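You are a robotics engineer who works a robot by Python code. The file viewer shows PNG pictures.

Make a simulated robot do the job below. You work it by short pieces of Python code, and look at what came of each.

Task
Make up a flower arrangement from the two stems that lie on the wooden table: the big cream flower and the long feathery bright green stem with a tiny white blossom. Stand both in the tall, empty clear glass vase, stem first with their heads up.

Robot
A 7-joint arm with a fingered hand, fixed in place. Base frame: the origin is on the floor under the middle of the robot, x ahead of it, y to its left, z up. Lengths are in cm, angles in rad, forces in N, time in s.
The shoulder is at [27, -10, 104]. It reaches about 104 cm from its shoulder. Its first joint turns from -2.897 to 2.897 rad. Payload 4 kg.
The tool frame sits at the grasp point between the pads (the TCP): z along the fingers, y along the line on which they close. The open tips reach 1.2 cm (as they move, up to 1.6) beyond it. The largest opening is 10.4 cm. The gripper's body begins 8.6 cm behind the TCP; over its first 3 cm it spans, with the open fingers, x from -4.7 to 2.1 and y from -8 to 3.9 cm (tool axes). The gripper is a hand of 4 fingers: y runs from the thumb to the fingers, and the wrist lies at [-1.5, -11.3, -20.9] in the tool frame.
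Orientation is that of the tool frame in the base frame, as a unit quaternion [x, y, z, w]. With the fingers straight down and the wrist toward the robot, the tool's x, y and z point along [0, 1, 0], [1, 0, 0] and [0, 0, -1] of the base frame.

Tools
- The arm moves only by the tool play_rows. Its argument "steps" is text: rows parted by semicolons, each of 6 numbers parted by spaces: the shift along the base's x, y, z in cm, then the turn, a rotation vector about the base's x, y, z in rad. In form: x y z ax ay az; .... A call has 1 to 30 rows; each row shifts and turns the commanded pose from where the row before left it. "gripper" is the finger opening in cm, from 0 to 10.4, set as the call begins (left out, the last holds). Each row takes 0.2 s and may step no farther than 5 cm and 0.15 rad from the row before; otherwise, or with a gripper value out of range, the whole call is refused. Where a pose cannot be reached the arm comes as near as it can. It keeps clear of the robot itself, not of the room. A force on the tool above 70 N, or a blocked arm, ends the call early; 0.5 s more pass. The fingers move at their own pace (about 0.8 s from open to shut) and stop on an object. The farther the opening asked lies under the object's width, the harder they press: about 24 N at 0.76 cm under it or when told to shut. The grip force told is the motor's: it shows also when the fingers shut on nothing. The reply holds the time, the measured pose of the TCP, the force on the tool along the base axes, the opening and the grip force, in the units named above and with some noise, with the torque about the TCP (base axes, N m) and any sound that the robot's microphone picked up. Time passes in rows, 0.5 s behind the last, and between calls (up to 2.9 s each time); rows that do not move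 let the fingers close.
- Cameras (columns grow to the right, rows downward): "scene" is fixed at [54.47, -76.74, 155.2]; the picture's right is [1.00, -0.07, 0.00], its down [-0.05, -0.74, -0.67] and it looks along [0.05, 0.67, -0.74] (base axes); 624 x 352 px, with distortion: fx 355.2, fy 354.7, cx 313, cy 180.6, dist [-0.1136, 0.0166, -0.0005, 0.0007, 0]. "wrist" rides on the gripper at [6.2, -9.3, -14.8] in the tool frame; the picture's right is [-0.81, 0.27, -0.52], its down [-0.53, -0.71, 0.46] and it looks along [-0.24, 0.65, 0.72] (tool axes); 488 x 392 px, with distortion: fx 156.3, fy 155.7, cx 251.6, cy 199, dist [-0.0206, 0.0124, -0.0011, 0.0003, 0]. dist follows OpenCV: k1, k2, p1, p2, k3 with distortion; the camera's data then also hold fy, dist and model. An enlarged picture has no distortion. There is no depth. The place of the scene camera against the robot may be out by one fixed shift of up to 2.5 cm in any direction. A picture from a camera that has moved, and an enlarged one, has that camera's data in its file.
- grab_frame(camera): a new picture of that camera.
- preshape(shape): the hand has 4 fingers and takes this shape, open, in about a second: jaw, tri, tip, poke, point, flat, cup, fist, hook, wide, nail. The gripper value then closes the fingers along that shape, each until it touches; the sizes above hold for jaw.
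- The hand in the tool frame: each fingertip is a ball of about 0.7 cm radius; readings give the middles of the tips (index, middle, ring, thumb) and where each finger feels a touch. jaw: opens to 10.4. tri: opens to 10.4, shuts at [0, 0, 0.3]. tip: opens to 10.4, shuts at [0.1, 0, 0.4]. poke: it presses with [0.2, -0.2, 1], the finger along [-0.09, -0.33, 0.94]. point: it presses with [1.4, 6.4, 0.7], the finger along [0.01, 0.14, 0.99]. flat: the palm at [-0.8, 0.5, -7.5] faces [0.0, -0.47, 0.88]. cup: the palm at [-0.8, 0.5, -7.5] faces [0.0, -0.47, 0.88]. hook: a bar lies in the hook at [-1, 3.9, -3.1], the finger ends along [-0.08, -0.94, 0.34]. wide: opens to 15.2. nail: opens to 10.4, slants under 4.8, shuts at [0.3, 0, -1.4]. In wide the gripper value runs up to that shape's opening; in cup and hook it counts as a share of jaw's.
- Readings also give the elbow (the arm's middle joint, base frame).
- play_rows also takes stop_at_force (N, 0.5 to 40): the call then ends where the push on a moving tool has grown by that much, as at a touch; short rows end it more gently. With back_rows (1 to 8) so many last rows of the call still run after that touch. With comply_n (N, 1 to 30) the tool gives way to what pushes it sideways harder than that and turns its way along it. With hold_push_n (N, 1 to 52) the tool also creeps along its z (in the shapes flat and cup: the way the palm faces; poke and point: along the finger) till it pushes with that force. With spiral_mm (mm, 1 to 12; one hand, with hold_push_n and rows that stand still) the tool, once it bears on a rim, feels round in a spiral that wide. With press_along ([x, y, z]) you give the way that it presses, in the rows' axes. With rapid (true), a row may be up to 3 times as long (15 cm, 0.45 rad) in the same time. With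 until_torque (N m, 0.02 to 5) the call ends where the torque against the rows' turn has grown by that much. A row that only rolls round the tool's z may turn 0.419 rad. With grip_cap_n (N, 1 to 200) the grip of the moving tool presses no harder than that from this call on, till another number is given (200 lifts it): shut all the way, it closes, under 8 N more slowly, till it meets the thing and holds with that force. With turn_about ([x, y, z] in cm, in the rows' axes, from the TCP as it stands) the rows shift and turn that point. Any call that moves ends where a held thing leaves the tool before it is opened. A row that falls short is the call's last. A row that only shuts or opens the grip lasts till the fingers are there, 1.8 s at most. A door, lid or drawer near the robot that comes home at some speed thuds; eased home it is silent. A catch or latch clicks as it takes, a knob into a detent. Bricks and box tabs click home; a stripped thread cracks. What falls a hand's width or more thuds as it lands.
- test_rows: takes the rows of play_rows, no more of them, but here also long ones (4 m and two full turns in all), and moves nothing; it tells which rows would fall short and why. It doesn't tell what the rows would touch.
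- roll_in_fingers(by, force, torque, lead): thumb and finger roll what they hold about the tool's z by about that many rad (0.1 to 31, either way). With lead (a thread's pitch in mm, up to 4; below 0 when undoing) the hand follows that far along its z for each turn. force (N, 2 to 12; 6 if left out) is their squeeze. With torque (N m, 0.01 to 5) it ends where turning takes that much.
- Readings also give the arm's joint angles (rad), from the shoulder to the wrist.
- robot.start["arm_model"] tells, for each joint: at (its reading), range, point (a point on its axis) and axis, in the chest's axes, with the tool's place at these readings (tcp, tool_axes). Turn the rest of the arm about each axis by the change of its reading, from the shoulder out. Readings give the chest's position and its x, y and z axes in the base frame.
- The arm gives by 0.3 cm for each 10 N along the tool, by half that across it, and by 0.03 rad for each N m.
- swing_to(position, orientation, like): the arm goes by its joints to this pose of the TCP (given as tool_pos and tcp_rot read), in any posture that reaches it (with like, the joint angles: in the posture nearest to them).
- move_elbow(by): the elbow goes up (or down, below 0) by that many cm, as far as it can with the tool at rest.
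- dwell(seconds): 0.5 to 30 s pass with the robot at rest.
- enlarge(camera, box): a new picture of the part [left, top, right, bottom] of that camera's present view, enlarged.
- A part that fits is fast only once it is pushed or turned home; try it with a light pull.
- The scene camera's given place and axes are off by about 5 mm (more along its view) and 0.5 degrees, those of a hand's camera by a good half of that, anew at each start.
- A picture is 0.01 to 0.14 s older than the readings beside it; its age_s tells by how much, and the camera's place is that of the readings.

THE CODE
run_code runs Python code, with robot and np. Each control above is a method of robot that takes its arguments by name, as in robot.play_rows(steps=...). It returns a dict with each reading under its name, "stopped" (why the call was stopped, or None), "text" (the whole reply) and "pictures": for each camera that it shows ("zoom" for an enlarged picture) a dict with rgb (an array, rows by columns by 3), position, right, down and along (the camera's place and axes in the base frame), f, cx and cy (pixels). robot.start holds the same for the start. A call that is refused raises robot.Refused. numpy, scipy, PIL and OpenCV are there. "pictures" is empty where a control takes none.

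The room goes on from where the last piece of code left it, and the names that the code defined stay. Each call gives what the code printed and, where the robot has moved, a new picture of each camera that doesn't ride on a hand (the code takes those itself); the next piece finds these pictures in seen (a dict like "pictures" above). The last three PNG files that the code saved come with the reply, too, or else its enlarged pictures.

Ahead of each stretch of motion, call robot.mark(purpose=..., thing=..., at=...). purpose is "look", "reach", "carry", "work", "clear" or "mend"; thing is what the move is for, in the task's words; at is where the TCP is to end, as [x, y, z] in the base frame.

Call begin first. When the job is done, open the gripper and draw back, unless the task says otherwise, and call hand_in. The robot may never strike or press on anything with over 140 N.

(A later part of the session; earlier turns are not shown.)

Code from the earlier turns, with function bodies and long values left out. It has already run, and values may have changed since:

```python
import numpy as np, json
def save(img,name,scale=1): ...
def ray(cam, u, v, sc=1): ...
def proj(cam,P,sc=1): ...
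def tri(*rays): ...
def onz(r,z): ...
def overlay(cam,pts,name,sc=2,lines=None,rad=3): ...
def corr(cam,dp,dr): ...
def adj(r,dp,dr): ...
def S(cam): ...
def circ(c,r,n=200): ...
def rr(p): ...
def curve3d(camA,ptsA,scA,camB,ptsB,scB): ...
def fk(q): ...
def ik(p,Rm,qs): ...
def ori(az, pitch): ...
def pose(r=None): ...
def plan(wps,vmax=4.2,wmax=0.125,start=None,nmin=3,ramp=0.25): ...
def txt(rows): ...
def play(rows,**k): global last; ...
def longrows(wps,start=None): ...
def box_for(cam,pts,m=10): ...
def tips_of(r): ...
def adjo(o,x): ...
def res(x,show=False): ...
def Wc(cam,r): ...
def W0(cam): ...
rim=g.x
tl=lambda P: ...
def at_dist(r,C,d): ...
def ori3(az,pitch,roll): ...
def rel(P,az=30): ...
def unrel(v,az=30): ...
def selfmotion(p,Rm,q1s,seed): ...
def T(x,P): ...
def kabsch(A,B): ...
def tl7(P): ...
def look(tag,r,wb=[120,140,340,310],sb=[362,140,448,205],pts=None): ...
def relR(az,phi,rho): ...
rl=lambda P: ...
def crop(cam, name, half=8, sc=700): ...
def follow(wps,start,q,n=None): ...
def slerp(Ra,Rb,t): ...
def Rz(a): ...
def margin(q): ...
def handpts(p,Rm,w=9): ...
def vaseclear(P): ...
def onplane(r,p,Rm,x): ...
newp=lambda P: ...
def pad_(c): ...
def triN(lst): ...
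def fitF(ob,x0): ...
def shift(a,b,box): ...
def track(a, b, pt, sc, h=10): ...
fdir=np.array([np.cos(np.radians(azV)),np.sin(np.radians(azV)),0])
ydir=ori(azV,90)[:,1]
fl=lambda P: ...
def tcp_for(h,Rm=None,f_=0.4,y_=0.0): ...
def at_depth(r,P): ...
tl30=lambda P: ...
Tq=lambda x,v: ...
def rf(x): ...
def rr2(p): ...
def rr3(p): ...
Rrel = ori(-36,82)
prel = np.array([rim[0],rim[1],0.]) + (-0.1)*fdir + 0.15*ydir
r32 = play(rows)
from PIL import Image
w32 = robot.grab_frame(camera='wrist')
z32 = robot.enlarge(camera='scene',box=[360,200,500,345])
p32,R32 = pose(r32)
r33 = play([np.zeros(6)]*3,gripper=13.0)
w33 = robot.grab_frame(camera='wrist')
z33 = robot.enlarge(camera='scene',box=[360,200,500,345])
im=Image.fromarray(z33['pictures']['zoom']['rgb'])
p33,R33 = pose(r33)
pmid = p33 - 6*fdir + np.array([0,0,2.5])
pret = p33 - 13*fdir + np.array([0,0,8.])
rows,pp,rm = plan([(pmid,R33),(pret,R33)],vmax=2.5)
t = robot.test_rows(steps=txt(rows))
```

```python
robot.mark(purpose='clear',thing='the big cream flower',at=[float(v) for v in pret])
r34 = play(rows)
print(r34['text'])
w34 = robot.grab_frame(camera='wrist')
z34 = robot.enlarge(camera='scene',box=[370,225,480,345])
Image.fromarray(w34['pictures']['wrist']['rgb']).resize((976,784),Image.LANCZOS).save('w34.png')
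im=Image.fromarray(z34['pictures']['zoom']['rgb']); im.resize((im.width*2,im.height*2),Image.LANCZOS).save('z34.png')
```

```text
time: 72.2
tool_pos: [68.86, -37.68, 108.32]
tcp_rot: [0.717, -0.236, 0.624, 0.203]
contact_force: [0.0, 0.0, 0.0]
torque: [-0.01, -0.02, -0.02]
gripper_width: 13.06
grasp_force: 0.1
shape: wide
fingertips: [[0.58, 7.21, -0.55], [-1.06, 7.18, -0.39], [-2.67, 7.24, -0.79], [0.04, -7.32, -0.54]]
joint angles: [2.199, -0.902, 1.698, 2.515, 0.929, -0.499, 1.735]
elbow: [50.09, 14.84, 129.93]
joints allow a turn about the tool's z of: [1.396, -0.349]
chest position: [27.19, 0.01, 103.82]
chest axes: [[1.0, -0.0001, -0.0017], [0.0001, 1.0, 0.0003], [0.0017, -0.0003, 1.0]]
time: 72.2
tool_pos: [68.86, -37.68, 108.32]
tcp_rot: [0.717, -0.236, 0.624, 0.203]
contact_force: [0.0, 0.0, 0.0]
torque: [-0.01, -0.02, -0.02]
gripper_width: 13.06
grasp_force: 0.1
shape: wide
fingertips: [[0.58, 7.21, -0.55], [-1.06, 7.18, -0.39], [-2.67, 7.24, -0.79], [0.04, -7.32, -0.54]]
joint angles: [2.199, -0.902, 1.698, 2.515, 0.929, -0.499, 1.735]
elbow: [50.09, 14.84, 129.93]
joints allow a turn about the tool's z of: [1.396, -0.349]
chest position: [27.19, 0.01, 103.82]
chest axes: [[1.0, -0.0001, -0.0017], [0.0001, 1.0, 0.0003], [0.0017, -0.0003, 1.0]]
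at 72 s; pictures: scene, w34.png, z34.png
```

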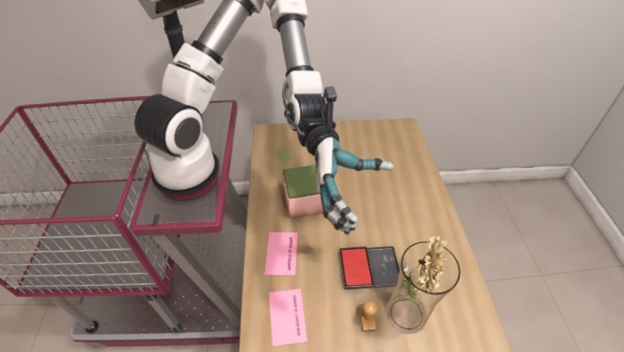

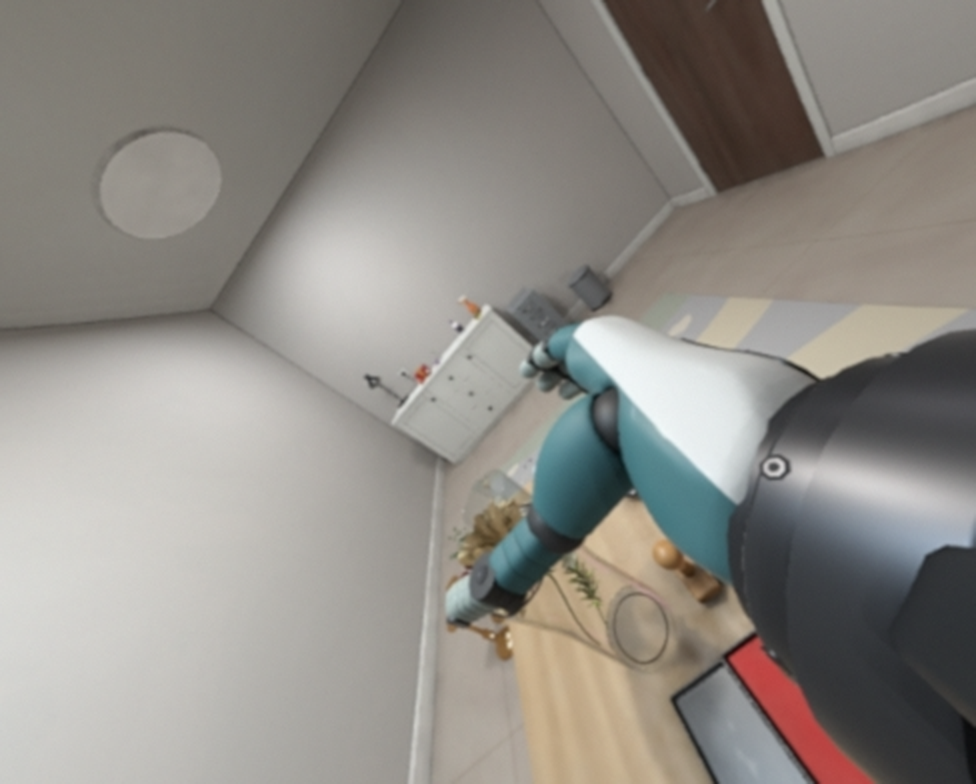

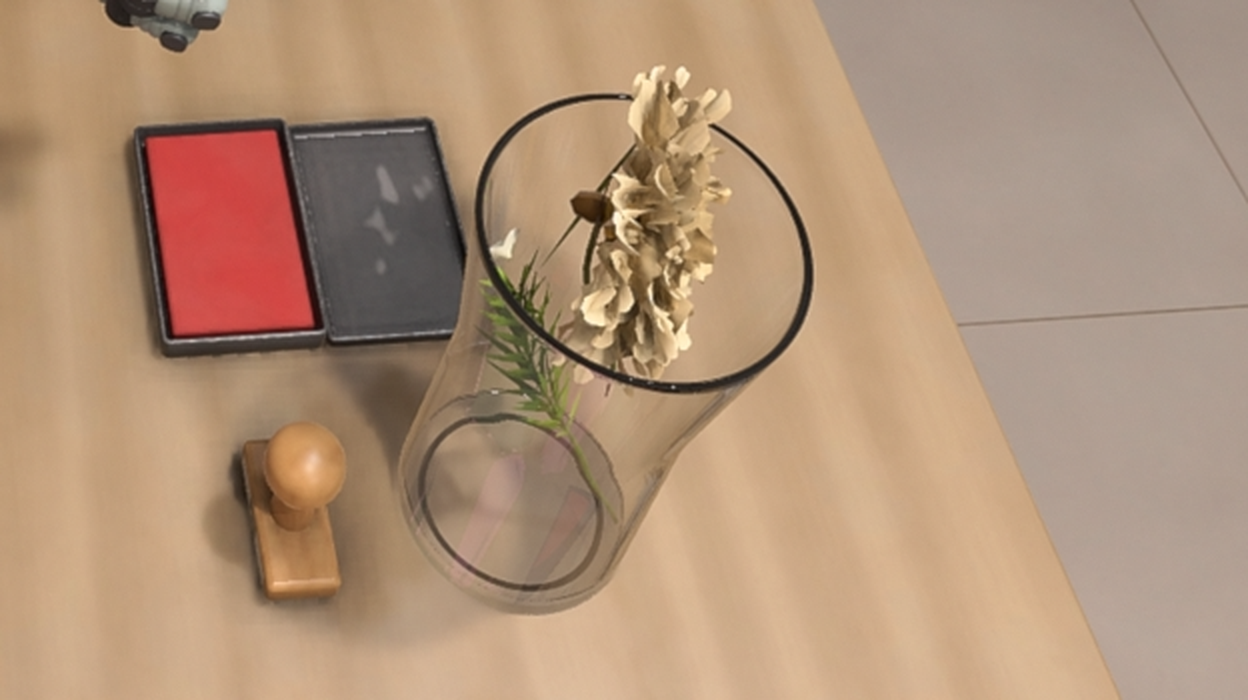

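```python
zw = robot.enlarge(camera='wrist',box=[215,215,365,365])
im=Image.fromarray(zw['pictures']['zoom']['rgb']); print(im.size); im.resize((im.width*2,im.height*2),Image.LANCZOS).save('zw34.png')
s_now = robot.grab_frame(camera='scene')['pictures']['scene']['rgb']
s0 = robot.start['pictures']['scene']['rgb']
a=Image.fromarray(s0[110:352,230:520]).resize((870,726),Image.LANCZOS); b=Image.fromarray(s_now[110:352,230:520]).resize((870,726),Image.LANCZOS)
c=Image.new('RGB',(1740,726)); c.paste(a,(0,0)); c.paste(b,(870,0)); c.save('cmp.png')
z35 = robot.enlarge(camera='scene',box=[370,225,480,345])
A=z34['pictures']['zoom']['rgb'].astype(float); B=z35['pictures']['zoom']['rgb'].astype(float)
d=np.abs(A-B).mean(2); print('diff mean',d.mean(),'p99',np.percentile(d,99),'max',d.max())
Image.fromarray(np.clip(d*6,0,255).astype(np.uint8)).save('d.png')
```

```text
(488, 392)
diff mean 0.8012744200244201 p99 2.3333333333333335 max 4.0
at 72 s; pictures: zw34.png, cmp.png, d.png
```

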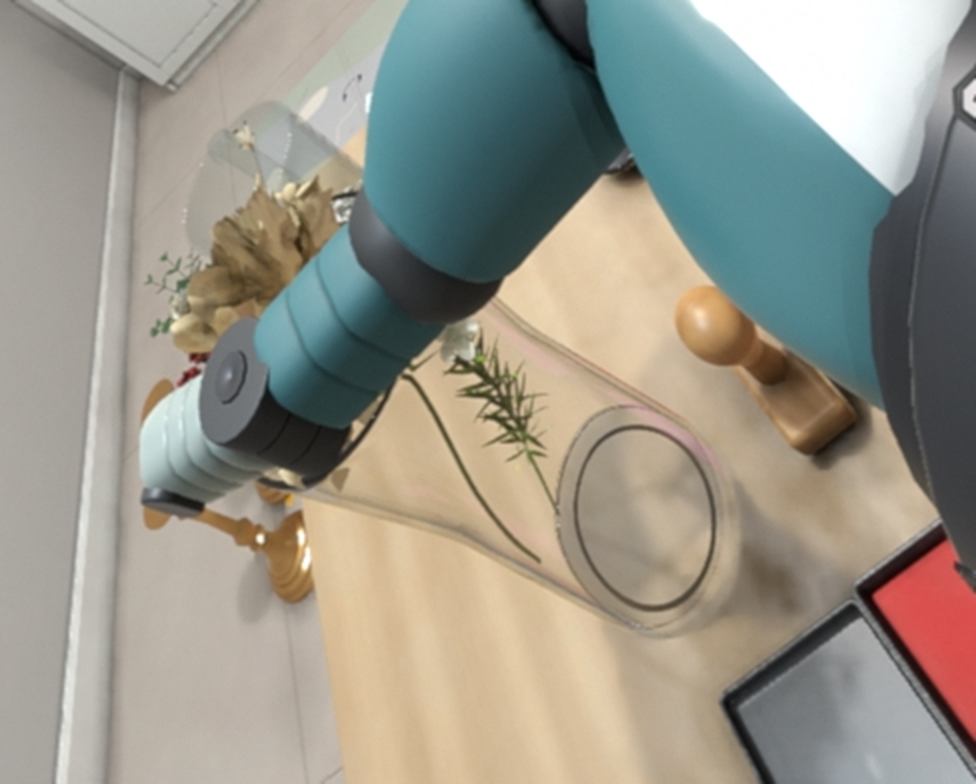

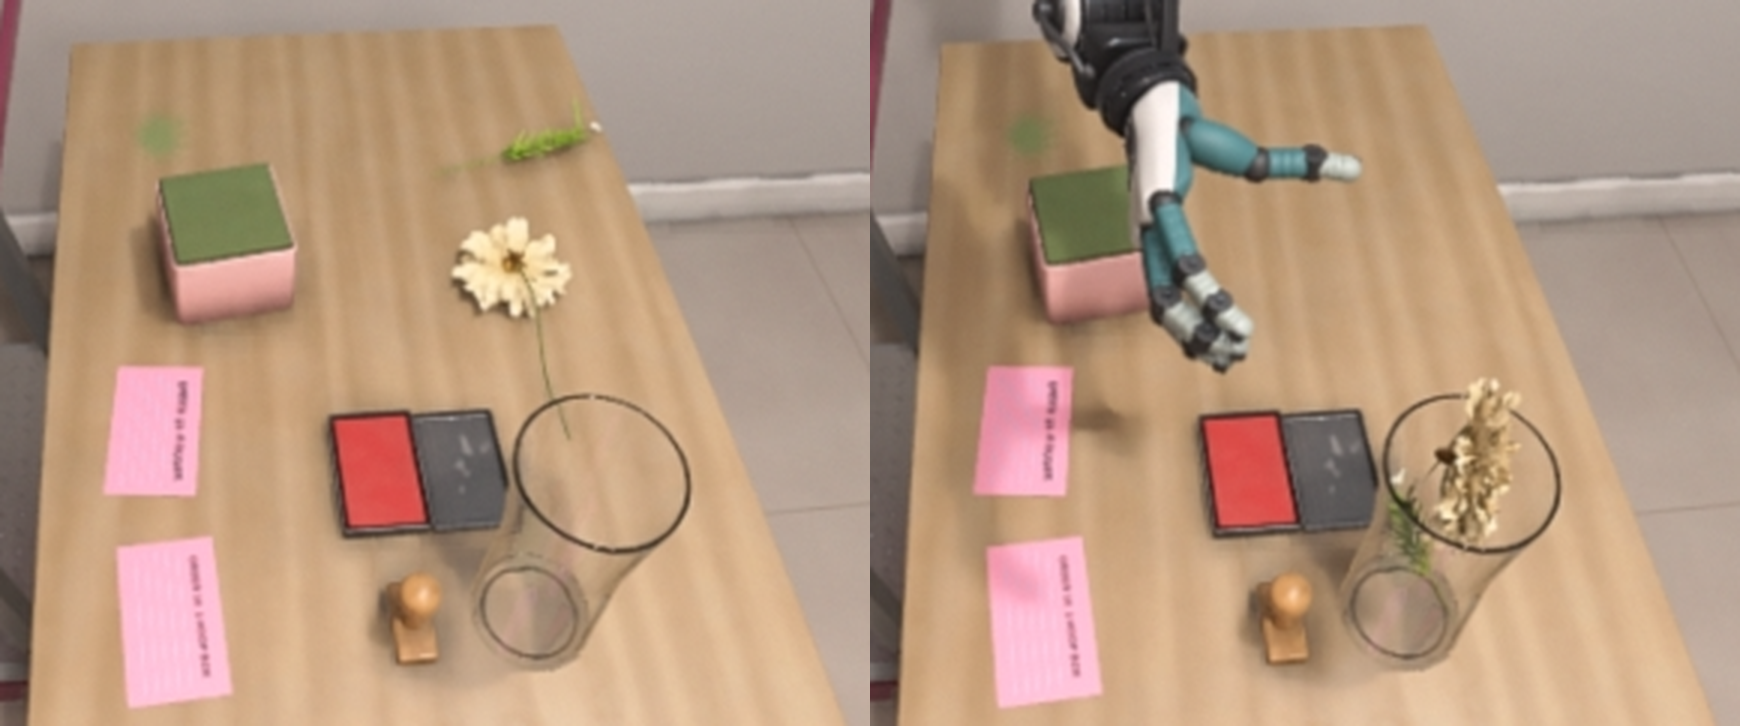

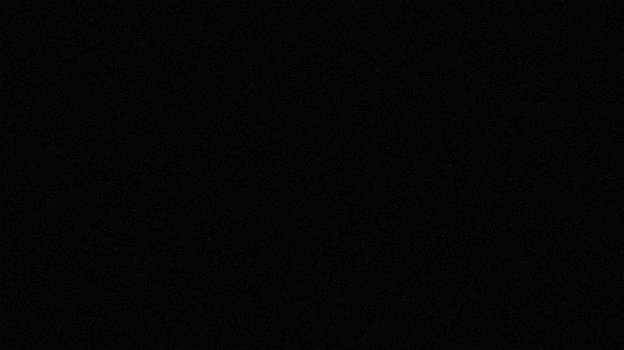

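```python
cz = Wc(zw['pictures']['zoom'], r34)
c33 = Wc(w33['pictures']['wrist'], r33)
cs = S(z34['pictures']['zoom'])
r_a = ray(cz,540,562,2)
r_b = ray(c33,705,587,2)
P,res = tri(r_a,r_b); print('stem end',P,fl(P),[np.linalg.norm(x) for x in res])
# stem end along the ray, for a few depths
for z in (76,77,78,79,80):
    Q=onz(r_a,z); print(z, fl(Q), 'radial',np.linalg.norm(Q[:2]-rim[:2]))
# knob of the flower in the scene zoom
for z in (95,96,97,98):
    print('knob',z, fl(onz(ray(cs,590,207,2),z)))
# blossom
Pb,res = tri(ray(cz,458,345,2),ray(cs,503,246,2)); print('blossom',fl(Pb),[np.linalg.norm(x) for x in res])
# compare the flower just after release with now
z36 = robot.enlarge(camera='scene',box=[360,200,500,345])
A=z33['pictures']['zoom']['rgb']; B=z36['pictures']['zoom']['rgb']
c=Image.new('RGB',(1200,900)); c.paste(Image.fromarray(A[60:330,200:380]).resize((600,900),Image.LANCZOS),(0,0)); c.paste(Image.fromarray(B[60:330,200:380]).resize((600,900),Image.LANCZOS),(600,0)); c.save('cmp2.png')
```

```text
stem end [ 76.24 -37.37  91.97] [-7.56 -4.37 -4.03] [np.float64(1.0511676253916074), np.float64(1.0511676253916284)]
76 [  3.77  -2.85 -20.  ] radial 4.723755153772115
77 [  3.01  -3.   -19.  ] radial 4.248690976766018
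78 [  2.25  -3.15 -18.  ] radial 3.87174100466076
79 [  1.49  -3.3  -17.  ] radial 3.6236546367091993
80 [  0.73  -3.46 -16.  ] radial 3.531693442666094
knob 95 [-1.82 -0.7  -1.  ]
knob 96 [-1.82 -0.04 -0.  ]
knob 97 [-1.81  0.63  1.  ]
knob 98 [-1.81  1.29  2.  ]
blossom [-4.04  0.67 -3.93] [np.float64(0.20085077797810302), np.float64(0.2008507779780861)]
at 72 s; pictures: cmp2.png
```

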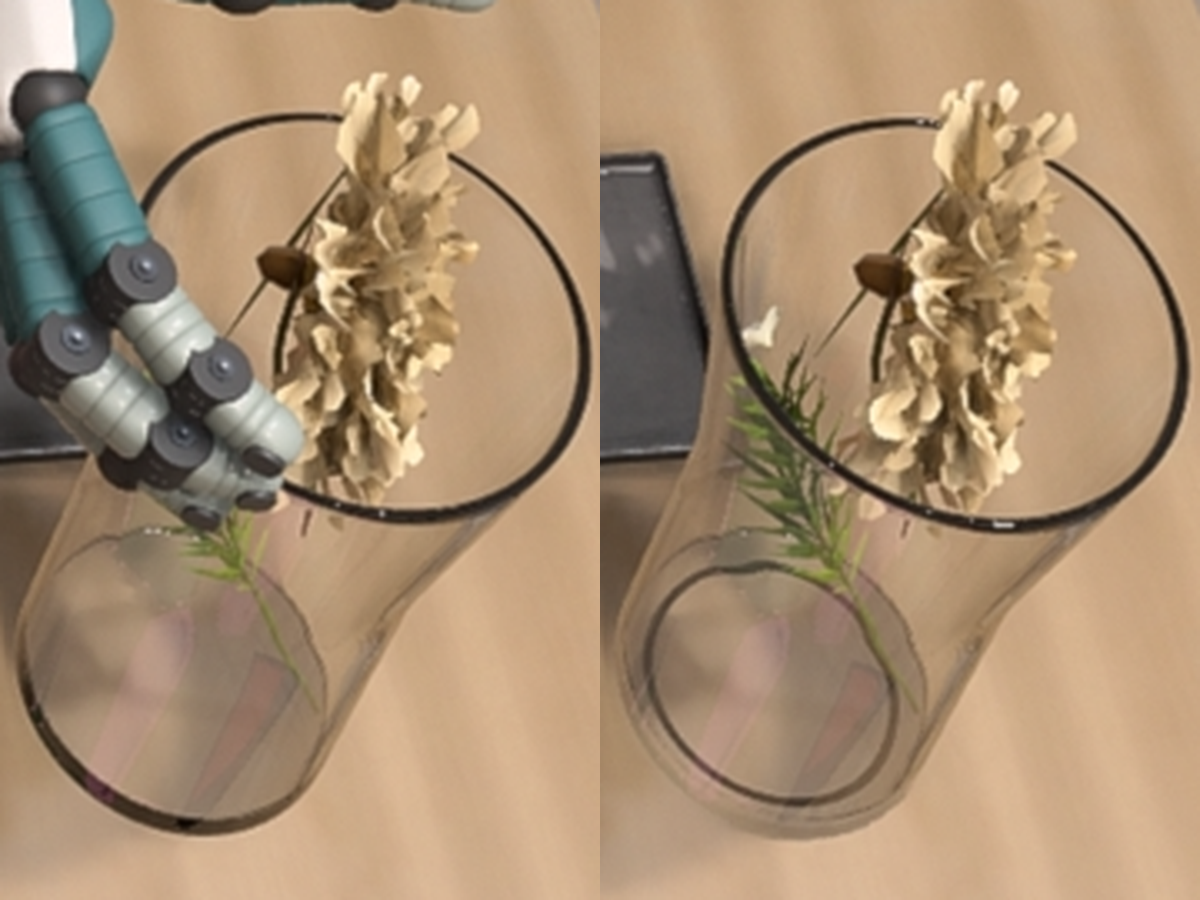

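Request:
hand_in()

```text
Handed in.
```

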